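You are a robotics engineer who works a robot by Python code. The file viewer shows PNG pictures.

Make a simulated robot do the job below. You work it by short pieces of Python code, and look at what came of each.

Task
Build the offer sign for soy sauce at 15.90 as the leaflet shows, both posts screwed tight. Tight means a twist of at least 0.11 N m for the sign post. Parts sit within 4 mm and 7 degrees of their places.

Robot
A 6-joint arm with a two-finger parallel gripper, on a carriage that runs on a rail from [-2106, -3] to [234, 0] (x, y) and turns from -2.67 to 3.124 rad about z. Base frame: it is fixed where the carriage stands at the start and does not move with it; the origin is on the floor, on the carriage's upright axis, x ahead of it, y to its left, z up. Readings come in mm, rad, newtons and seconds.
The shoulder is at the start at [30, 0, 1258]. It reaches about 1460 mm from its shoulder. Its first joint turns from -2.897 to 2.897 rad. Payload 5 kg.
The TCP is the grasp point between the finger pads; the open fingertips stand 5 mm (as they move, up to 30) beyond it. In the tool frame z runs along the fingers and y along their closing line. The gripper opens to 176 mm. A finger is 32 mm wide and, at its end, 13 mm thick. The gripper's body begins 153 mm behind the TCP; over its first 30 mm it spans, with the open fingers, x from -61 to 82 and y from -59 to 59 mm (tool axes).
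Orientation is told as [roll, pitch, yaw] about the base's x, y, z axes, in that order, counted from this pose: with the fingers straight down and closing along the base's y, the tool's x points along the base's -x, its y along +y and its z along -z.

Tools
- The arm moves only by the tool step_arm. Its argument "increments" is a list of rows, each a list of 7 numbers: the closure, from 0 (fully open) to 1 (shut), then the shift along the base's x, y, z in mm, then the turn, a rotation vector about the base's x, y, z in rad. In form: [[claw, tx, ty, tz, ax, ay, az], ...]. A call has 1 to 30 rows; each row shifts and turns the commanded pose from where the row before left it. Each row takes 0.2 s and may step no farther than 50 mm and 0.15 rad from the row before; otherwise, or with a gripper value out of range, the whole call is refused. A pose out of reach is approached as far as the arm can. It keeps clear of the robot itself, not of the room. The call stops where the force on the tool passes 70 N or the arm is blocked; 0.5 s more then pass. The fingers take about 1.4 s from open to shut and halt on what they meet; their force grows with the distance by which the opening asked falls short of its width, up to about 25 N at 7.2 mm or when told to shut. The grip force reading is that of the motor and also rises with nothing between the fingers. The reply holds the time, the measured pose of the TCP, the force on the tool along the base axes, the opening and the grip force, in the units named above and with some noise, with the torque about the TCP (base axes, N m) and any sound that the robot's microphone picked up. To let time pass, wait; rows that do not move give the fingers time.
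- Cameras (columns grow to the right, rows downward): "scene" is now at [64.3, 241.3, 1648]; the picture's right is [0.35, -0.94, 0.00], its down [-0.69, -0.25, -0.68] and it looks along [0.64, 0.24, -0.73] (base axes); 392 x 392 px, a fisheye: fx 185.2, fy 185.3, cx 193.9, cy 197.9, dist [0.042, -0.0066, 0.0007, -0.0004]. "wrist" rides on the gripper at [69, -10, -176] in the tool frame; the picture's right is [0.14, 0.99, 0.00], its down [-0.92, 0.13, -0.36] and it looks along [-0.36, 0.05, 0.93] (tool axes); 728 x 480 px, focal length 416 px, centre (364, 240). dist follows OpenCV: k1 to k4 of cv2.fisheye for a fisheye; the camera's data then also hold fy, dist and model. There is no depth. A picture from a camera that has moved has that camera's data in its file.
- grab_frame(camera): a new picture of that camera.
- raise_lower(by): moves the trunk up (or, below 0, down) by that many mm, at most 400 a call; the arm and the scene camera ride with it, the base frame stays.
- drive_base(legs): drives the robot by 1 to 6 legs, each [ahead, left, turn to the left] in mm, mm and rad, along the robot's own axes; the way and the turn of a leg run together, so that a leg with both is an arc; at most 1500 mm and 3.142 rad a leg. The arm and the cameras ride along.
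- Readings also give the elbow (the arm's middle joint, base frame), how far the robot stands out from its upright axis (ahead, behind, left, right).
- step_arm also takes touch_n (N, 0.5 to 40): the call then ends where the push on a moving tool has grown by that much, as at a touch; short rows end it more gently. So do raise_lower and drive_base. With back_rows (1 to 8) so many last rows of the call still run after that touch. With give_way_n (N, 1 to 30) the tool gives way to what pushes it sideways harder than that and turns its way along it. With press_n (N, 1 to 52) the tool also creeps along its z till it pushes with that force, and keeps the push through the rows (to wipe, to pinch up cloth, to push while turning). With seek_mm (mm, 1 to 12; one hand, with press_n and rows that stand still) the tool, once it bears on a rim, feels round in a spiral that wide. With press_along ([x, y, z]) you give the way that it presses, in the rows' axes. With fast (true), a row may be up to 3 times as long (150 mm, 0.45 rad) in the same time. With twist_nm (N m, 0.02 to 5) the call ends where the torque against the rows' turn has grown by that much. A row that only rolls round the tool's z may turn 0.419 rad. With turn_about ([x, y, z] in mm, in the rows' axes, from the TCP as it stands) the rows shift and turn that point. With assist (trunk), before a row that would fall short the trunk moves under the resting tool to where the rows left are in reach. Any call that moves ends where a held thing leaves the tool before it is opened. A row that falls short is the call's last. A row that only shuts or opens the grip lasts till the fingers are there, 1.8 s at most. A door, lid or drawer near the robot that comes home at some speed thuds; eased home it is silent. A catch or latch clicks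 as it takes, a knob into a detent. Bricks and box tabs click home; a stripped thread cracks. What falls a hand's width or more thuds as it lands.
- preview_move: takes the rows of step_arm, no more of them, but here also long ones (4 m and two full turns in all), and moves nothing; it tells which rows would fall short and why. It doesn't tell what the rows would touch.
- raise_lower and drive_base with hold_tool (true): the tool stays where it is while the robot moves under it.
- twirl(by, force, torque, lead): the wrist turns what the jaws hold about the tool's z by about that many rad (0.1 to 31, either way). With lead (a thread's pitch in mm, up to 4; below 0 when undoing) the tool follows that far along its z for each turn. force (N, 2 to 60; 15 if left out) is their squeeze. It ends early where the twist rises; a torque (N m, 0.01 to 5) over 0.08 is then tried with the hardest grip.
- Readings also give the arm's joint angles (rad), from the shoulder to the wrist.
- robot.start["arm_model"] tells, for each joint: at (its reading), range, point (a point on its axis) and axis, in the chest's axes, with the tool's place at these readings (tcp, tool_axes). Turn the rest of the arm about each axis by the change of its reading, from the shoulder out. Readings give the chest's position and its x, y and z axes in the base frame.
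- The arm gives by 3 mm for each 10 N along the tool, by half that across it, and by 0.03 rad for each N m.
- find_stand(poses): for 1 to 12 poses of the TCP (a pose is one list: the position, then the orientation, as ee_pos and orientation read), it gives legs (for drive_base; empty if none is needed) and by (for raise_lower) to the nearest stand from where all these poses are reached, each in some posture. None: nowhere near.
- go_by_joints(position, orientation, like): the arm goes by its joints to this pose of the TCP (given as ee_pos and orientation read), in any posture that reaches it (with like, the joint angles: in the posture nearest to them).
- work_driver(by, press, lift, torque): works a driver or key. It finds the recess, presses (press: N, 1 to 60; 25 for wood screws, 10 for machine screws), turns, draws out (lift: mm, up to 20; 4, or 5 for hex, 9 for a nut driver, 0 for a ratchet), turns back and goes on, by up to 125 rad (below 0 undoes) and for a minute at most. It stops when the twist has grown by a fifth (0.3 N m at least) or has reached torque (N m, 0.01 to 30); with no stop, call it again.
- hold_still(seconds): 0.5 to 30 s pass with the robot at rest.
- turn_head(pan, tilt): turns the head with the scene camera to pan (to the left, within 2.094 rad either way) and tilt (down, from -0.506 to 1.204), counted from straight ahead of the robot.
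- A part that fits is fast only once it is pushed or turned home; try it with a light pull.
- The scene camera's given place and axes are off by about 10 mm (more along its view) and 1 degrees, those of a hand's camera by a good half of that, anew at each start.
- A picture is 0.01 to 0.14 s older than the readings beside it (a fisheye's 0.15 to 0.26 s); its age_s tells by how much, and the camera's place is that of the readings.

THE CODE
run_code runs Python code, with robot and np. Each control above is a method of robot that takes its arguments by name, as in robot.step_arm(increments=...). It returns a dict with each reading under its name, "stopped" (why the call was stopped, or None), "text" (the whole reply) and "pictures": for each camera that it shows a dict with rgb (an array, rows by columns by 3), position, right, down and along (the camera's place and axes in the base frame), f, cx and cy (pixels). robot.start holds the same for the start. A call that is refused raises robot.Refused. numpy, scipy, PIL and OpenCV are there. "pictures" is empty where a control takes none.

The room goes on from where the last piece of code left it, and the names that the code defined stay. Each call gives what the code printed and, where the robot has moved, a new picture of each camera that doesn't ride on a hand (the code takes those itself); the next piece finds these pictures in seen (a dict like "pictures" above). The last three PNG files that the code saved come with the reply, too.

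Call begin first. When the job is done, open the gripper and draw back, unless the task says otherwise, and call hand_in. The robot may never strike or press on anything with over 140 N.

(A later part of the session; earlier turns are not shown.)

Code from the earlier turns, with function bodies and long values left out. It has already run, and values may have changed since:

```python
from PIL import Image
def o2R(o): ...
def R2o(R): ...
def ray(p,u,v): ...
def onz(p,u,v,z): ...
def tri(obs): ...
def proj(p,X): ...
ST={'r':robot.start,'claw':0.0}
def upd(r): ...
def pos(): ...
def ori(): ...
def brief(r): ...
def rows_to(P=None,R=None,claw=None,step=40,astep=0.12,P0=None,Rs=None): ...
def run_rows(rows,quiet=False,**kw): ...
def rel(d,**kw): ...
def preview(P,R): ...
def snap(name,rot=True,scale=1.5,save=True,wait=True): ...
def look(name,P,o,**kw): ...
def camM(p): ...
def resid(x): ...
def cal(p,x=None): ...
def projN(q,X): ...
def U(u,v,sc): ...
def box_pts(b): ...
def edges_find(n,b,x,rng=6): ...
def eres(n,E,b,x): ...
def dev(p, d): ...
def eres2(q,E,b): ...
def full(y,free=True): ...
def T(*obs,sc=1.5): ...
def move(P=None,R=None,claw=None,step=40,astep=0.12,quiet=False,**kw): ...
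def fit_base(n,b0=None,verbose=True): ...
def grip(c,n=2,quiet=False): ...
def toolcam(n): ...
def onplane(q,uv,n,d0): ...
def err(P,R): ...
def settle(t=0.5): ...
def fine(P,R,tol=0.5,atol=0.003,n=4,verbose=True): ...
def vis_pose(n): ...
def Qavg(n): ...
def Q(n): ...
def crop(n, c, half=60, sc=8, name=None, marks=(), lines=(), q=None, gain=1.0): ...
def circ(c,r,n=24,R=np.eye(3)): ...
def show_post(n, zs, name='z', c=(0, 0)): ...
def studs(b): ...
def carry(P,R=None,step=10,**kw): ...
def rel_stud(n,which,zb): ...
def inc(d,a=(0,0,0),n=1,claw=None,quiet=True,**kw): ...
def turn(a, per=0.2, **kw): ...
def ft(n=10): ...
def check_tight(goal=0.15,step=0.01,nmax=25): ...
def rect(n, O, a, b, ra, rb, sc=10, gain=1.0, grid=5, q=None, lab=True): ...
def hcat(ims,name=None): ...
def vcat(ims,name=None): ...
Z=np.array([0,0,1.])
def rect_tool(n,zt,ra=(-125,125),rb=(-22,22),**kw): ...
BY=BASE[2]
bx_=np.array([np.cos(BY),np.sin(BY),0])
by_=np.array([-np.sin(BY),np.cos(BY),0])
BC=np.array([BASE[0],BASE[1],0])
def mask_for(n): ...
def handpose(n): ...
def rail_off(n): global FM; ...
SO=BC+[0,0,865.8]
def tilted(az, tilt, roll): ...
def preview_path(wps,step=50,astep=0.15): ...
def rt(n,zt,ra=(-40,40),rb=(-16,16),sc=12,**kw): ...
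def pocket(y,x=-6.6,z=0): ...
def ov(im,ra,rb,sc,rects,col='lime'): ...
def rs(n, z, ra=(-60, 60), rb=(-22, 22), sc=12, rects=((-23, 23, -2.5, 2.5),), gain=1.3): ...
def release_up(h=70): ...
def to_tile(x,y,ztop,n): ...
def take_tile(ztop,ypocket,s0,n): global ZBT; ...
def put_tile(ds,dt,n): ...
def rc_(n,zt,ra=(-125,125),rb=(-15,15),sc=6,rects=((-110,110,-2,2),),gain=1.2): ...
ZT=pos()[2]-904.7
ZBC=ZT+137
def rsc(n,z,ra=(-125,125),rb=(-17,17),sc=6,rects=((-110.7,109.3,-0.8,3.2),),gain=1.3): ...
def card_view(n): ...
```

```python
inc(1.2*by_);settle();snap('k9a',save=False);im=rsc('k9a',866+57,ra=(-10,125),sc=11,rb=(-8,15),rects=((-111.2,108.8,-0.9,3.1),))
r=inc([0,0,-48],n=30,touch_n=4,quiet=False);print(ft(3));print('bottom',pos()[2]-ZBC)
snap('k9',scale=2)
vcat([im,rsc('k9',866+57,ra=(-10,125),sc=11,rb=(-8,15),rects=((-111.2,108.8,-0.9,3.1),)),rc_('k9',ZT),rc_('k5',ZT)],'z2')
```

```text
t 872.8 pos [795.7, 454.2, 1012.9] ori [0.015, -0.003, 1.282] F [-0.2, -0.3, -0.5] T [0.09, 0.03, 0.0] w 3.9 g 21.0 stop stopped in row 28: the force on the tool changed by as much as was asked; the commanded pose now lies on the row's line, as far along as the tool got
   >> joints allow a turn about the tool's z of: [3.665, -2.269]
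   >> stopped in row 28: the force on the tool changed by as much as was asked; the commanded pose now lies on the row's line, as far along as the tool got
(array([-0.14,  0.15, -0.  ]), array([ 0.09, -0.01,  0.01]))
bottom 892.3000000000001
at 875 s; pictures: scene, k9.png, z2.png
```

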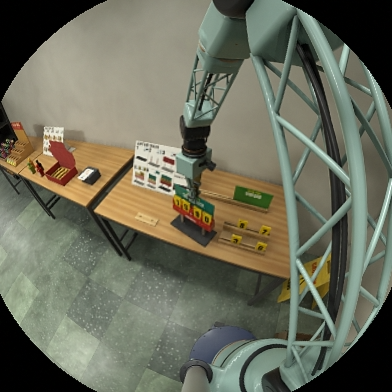

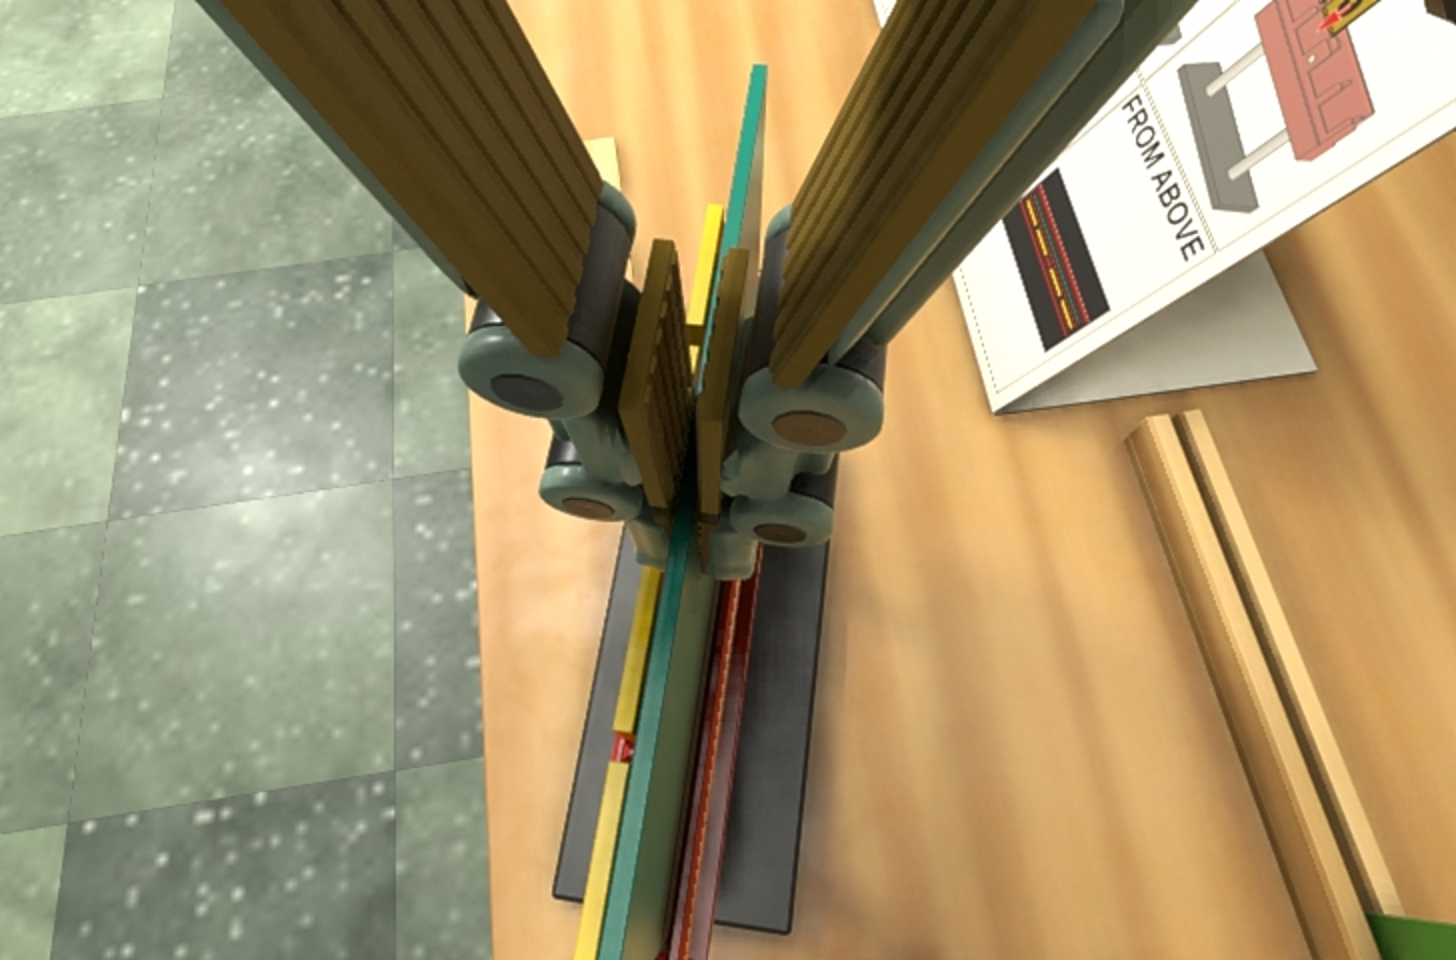

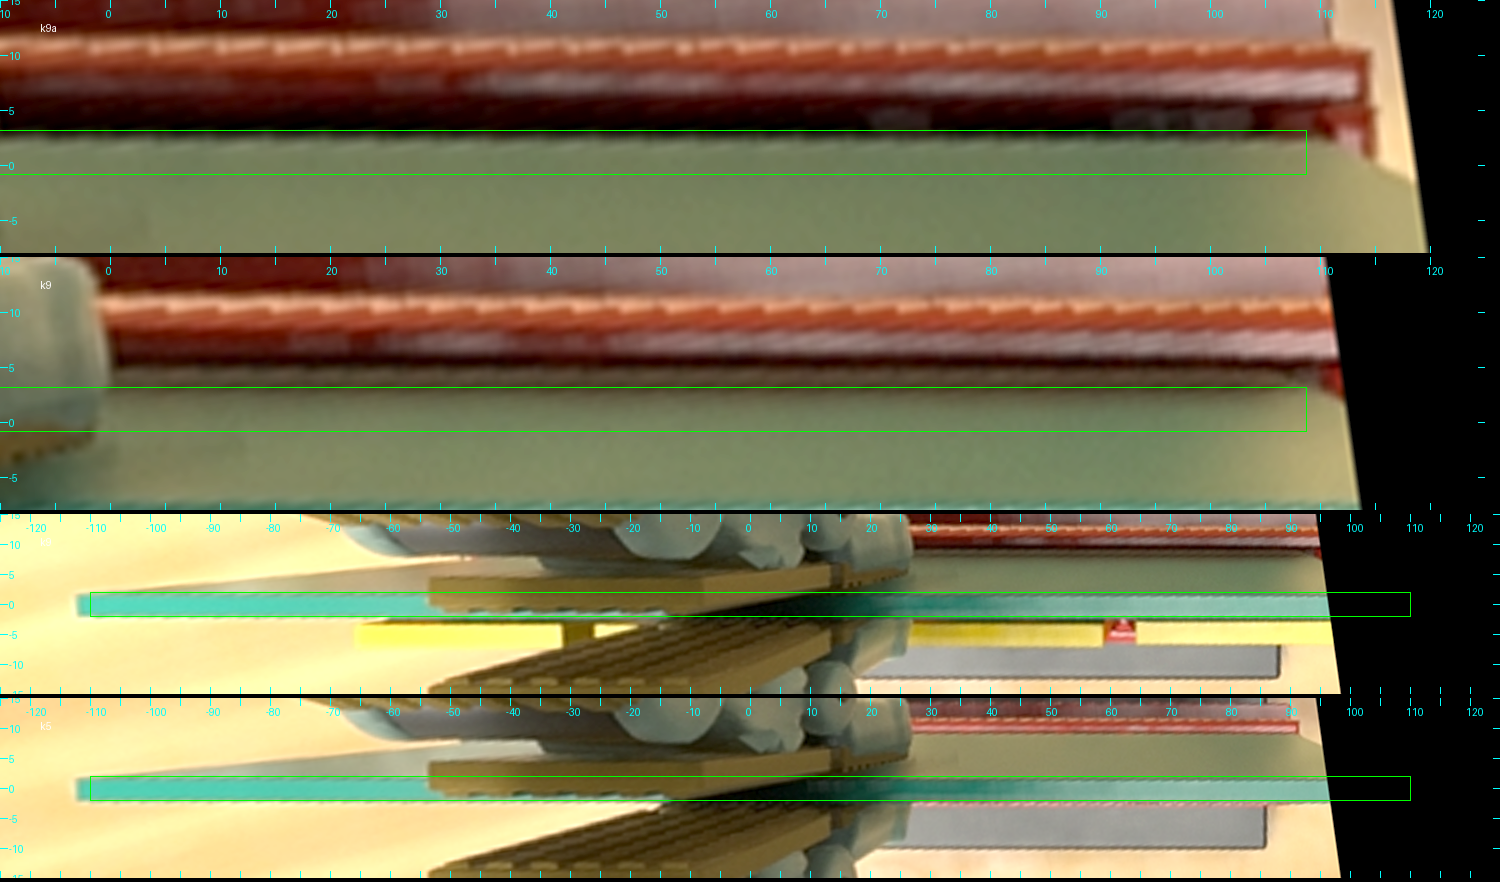

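```python
grip(0.94,2,quiet=True);grip(0.86,2,quiet=True);brief(settle(1))
snap('k10',save=False)
r=inc([0,0,70],n=10,touch_n=4);settle(1)
snap('k11',scale=2);print(pos())
vcat([rect(n,BC+[0,0,1029.3],-by_,bx_,(-125,125),(-20,25),sc=6,gain=1.2) for n in('k9','k10','k11')],'z2')
```

```text
t 877.6 pos [795.8, 454.3, 1012.9] ori [0.015, -0.003, 1.282] F [0.4, -0.7, 0.1] T [-0.06, -0.02, -0.02] w 24.7 g 0.0 stop None
   >> mean force: [-0.15, -0.08, -0.08]
[ 798.2  454.  1082.7]
at 883 s; pictures: scene, k11.png, z2.png
```

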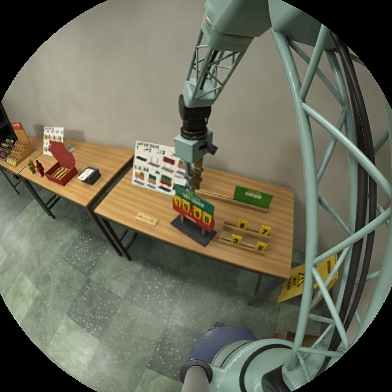

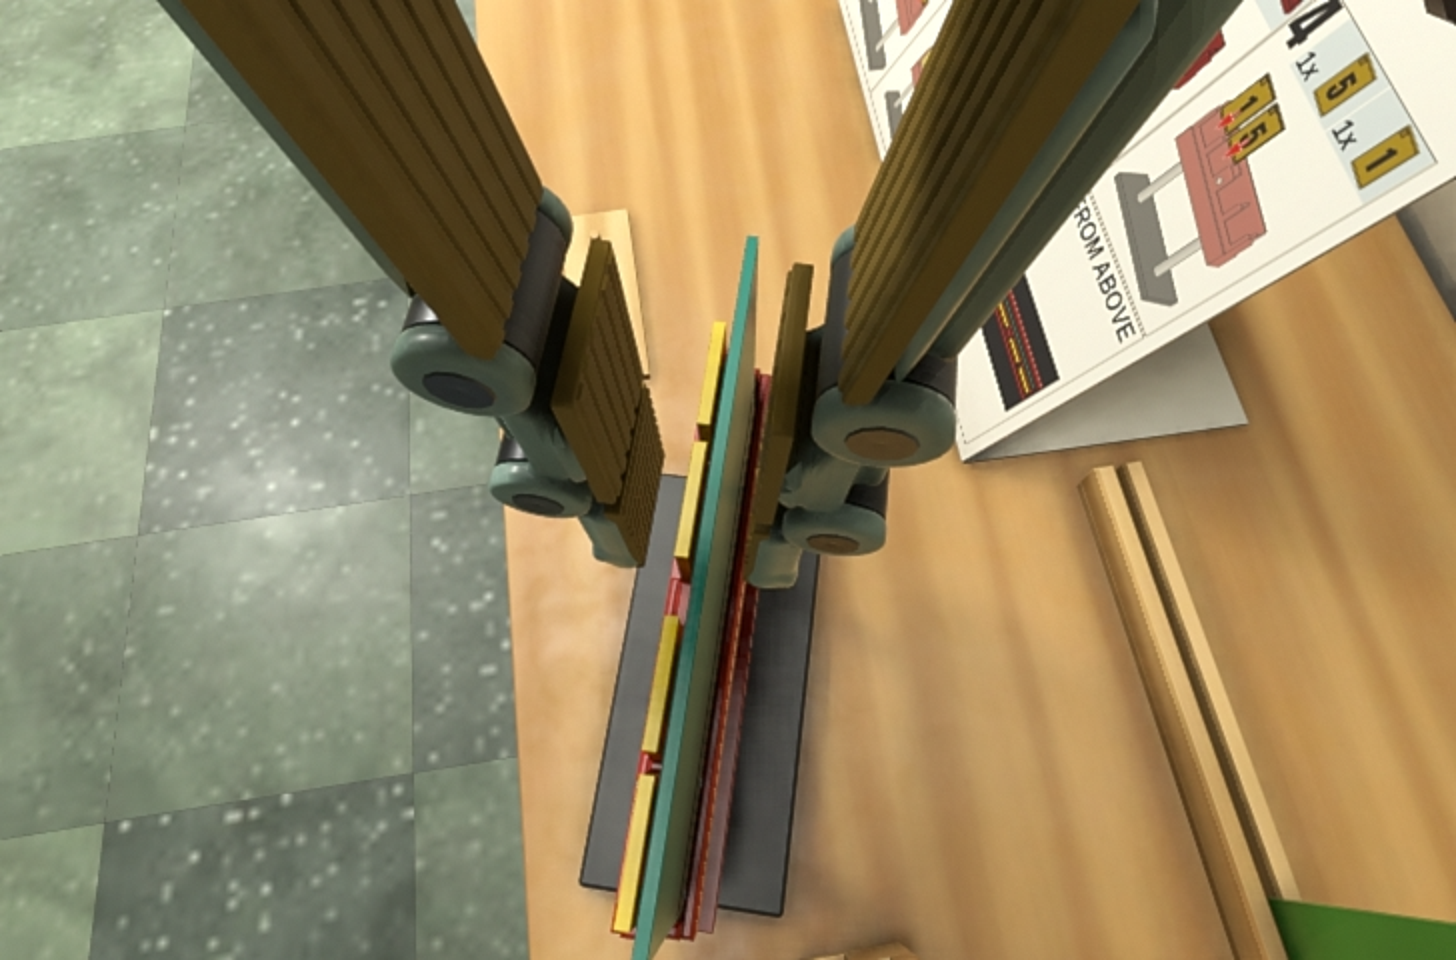

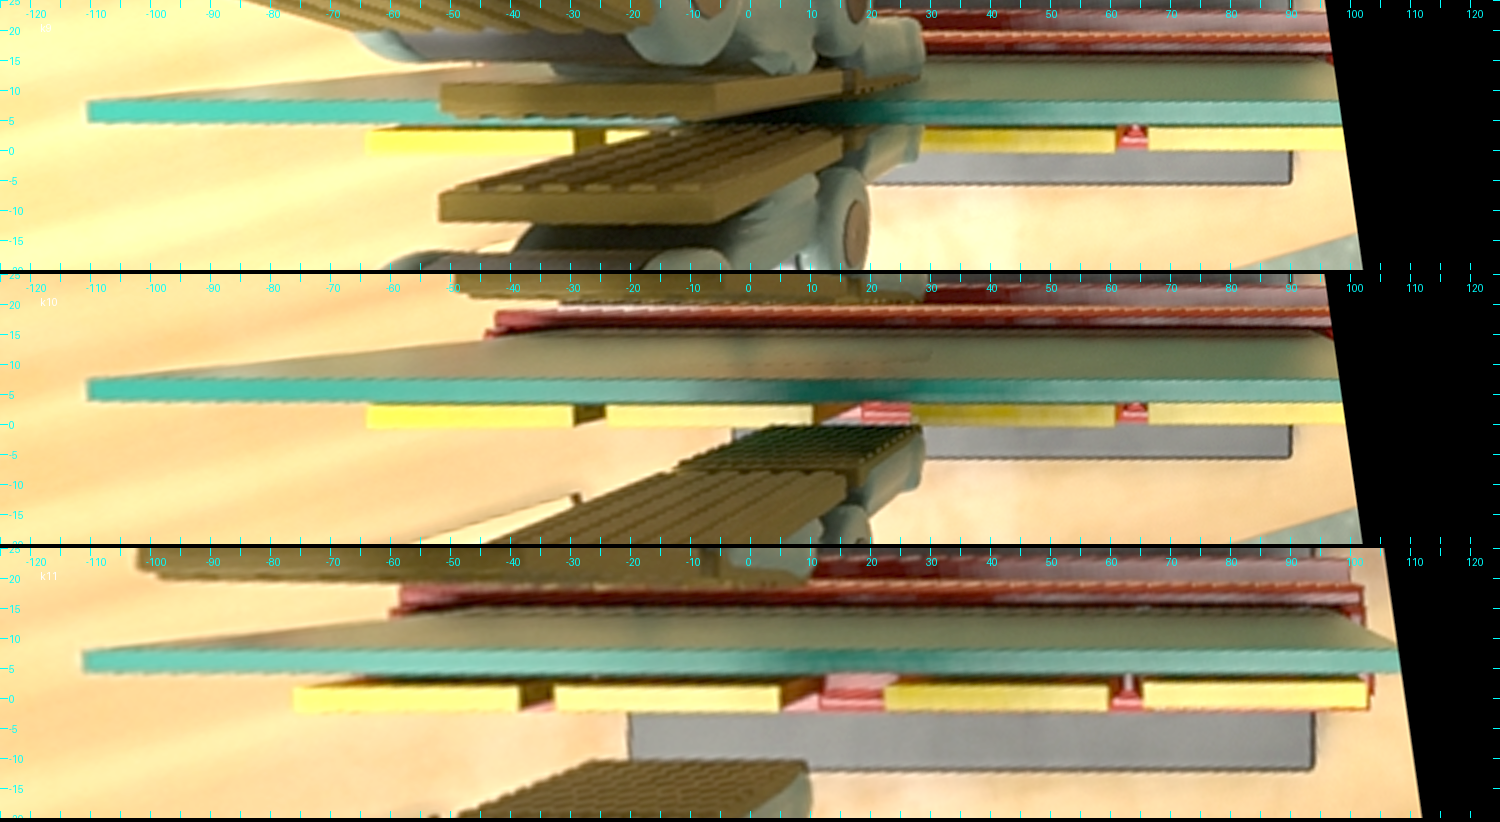

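```python
move(pos()+[0,0,30],quiet=True,step=15)
wps=[([640,570,1110],tilted(BY,0,0.8)),([600,545,1030],tilted(BY,0.7,0.8)),([590,535,905],tilted(BY,1.25,0.8))]
preview_path(wps)
move(*wps[0],quiet=True,step=30,astep=0.1);grip(0,3,quiet=True)
for P,R in wps[1:]:
    r=move(P,R,quiet=True,step=30,astep=0.1)
settle(1);snap('low2',scale=2)
rect('low2',SO-8*bx_,-by_,Z,(-150,150),(-125,185),sc=3,gain=1.0,grid=10).save('z1.png')
```

```text
15 would fall short: row 7, 8, 9, 10, 11, 12, 13, 14, 15 (row 7: the arm would meet the robot's body; short by 15.0 mm and 0.122 rad; another posture of the arm reaches the last pose; with assist the robot looks for a place from which the rows are in reach)
t 888.5 pos [637.6, 569.1, 1108.6] ori [-0.015, -0.012, 0.512] F [0.6, 0.2, 0.1] T [-0.02, 0.04, -0.01] w 175.5 g 0.0 stop None
   >> out of reach, approached as far as the arm can: row 1 (row 1: the arm would meet the robot's body; short by 11.0 mm and 0.07 rad)
   >> joints allow a turn about the tool's z of: [2.443, -3.491]
Traceback (most recent call last):
  File "code80", line 7, in <module>
    r=move(P,R,quiet=True,step=30,astep=0.1)
  File "code16", line 6, in move
    brief(r); raise RuntimeError('fell short')
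              ^^^^^^^^^^^^^^^^^^^^^^^^^^^^^^^^
RuntimeError: fell short
at 889 s; pictures: scene
```

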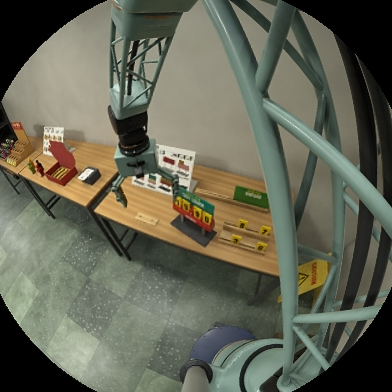

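```python
r=upd(robot.raise_lower(by=90,hold_tool=True));print(r['joint angles'],r['chest position'],pos())
wps=[([620,570,1040],tilted(BY,0,0.8)),([595,545,985],tilted(BY,0.7,0.8)),([590,535,900],tilted(BY,1.25,0.8))]
r=preview_path(wps)
if 'every row' in r['text']:
    for P,R in wps: move(P,R,quiet=True,step=30,astep=0.1)
    settle(1);snap('low2',scale=2)
    rect('low2',SO-8*bx_,-by_,Z,(-150,150),(-125,185),sc=3,gain=1.0,grid=10).save('z1.png')
```

```text
[-0.958, 0.602, 0.0, 1.962, -0.035, 0.574, 0.475] [200.1, 0.7, 1299.9] [ 637.7  568.8 1108.4]
11 every row is in reach
at 897 s; pictures: scene, low2.png, z1.png
```

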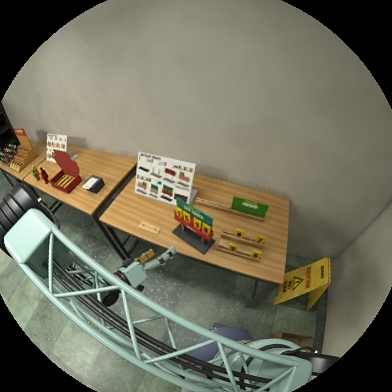

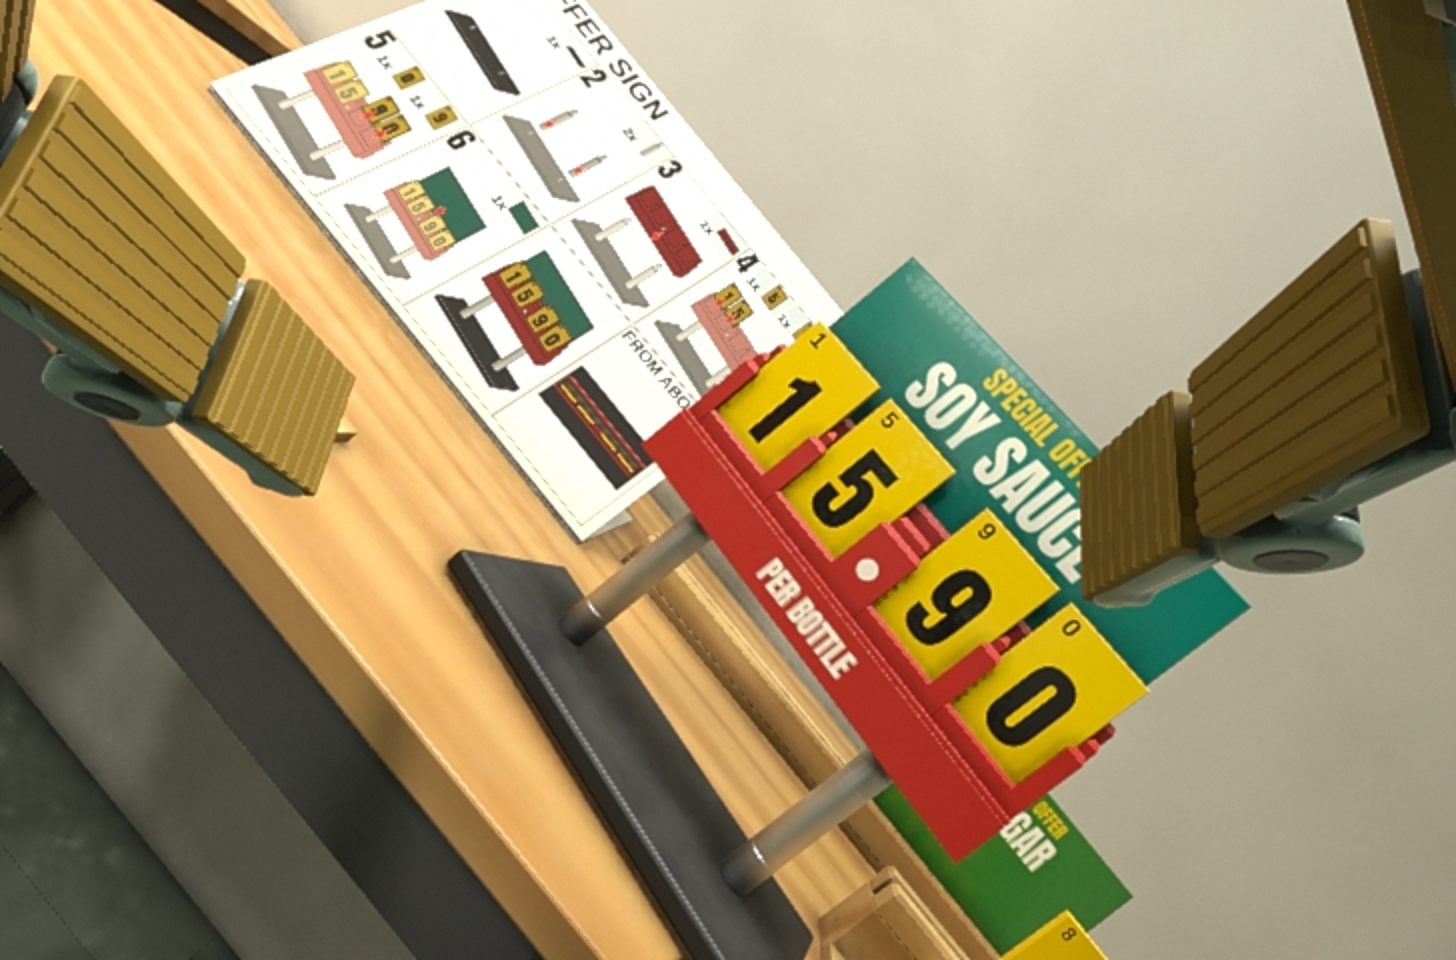

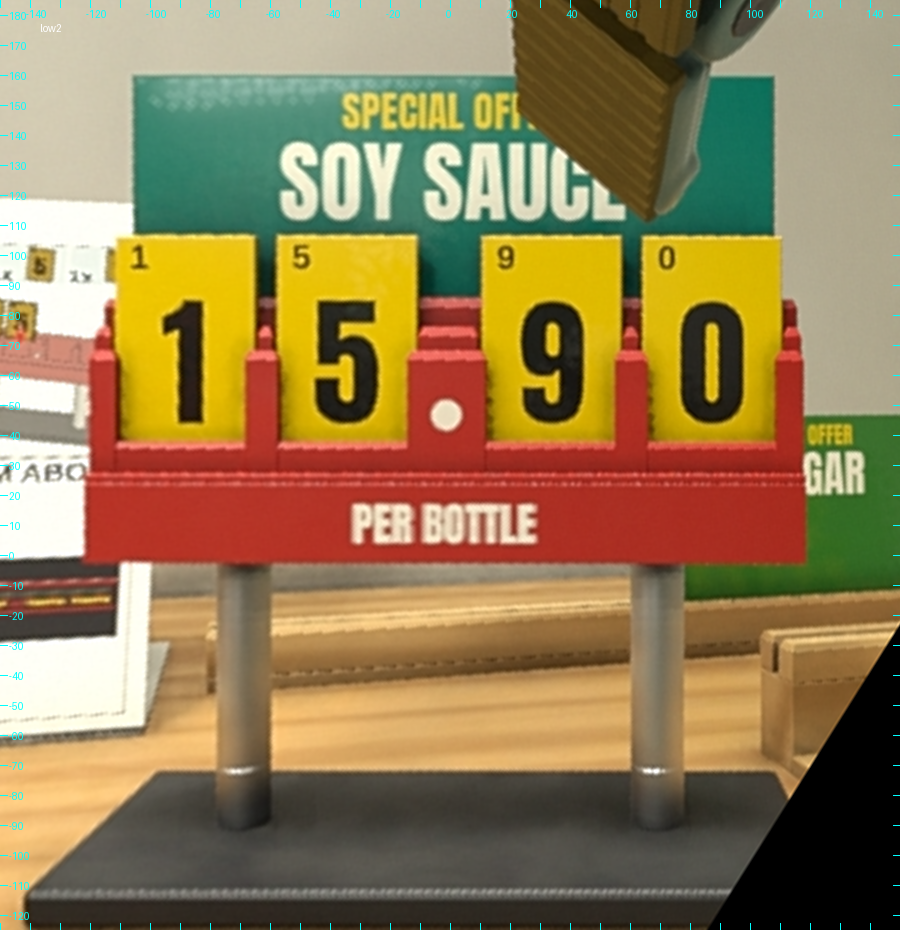

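```python
back=[wps[1],wps[0],([590,560,1060],tilted(BY,0,0.2))]
r=preview_path(back)
if 'every row' in r['text']:
    for P,R in back: move(P,R,quiet=True,step=30,astep=0.1)
brief(settle(2));snap('end',scale=1.5)
Image.fromarray(robot.grab_frame(camera='scene')['pictures']['scene']['rgb']).crop((90,130,340,310)).resize((1250,900),Image.BICUBIC).save('s.png')
```

```text
14 every row is in reach
t 904.2 pos [590.8, 559.9, 1059.5] ori [-0.002, 0.002, -0.092] F [-0.3, -0.2, -0.3] T [0.0, 0.01, 0.03] w 175.5 g 0.0 stop None
   >> mean force: [0.0, -0.04, -0.06]
at 905 s; pictures: scene, end.png, s.png
```

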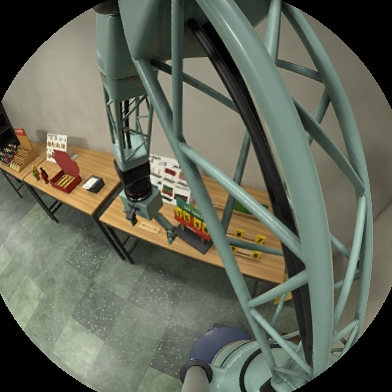

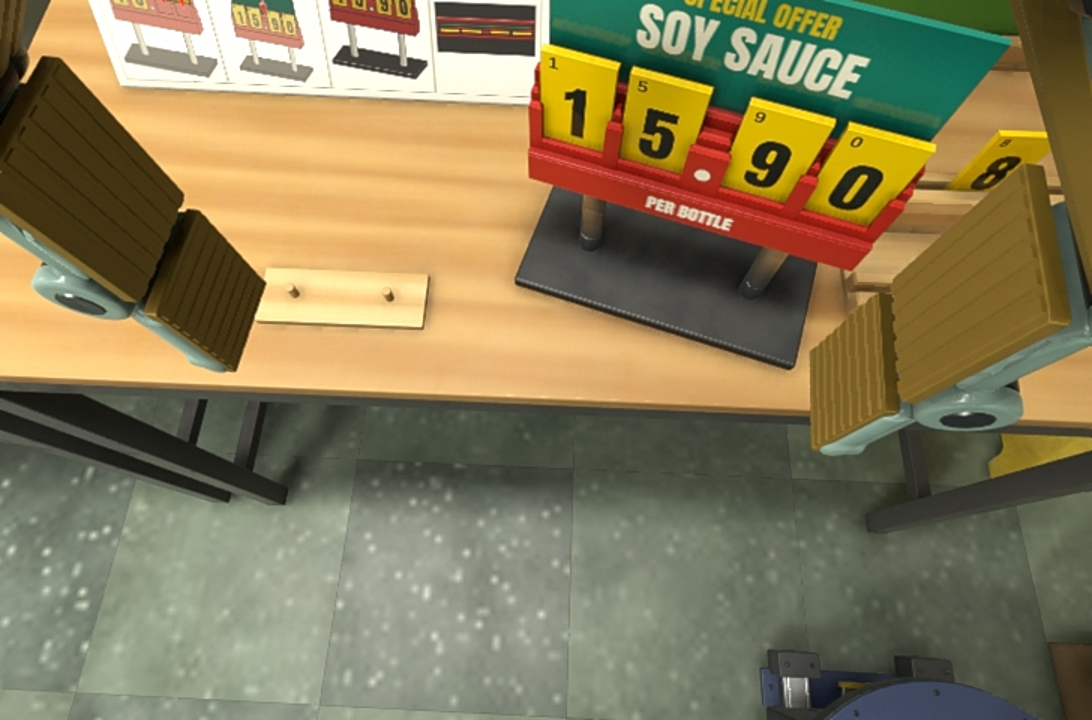

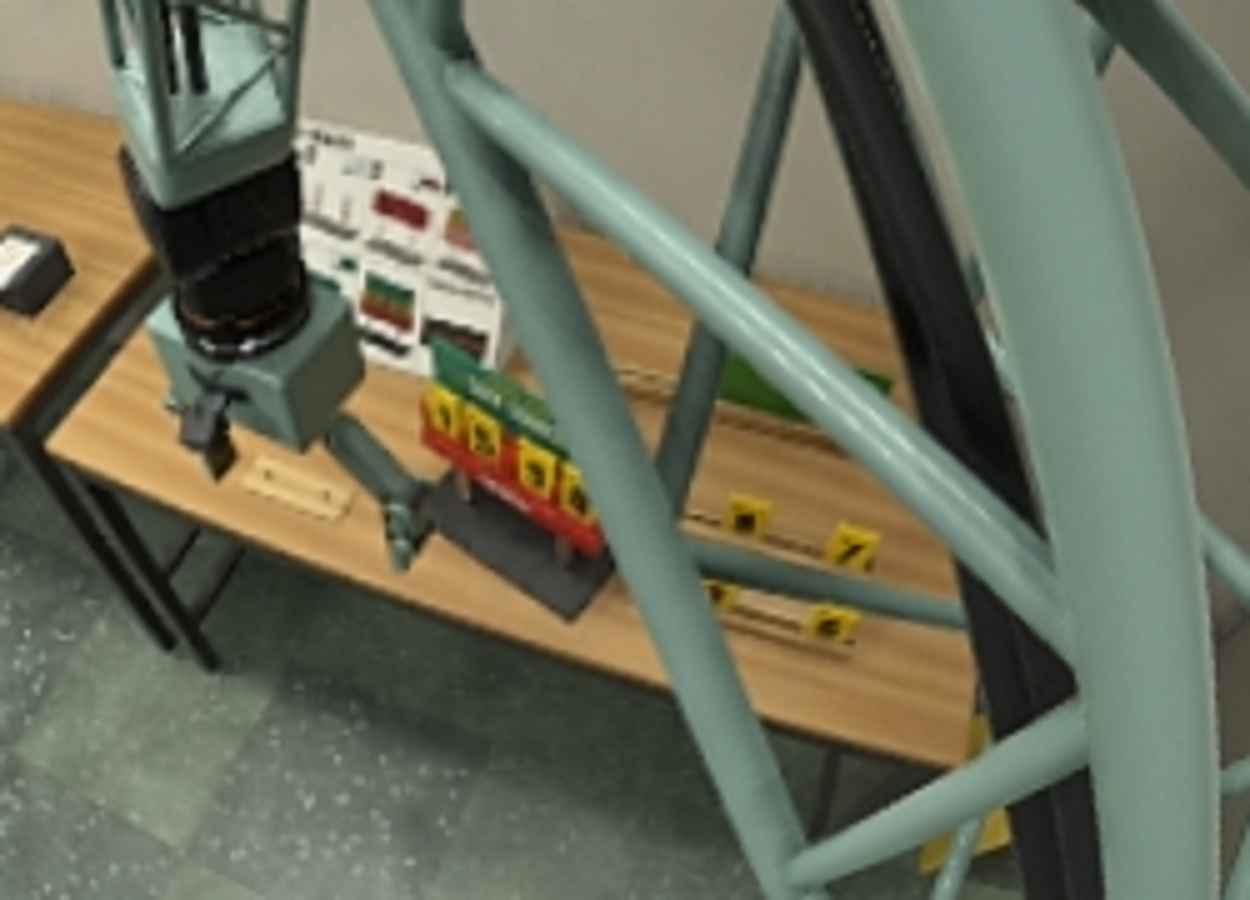

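Request:
hand_in()

```text
Handed in.
```

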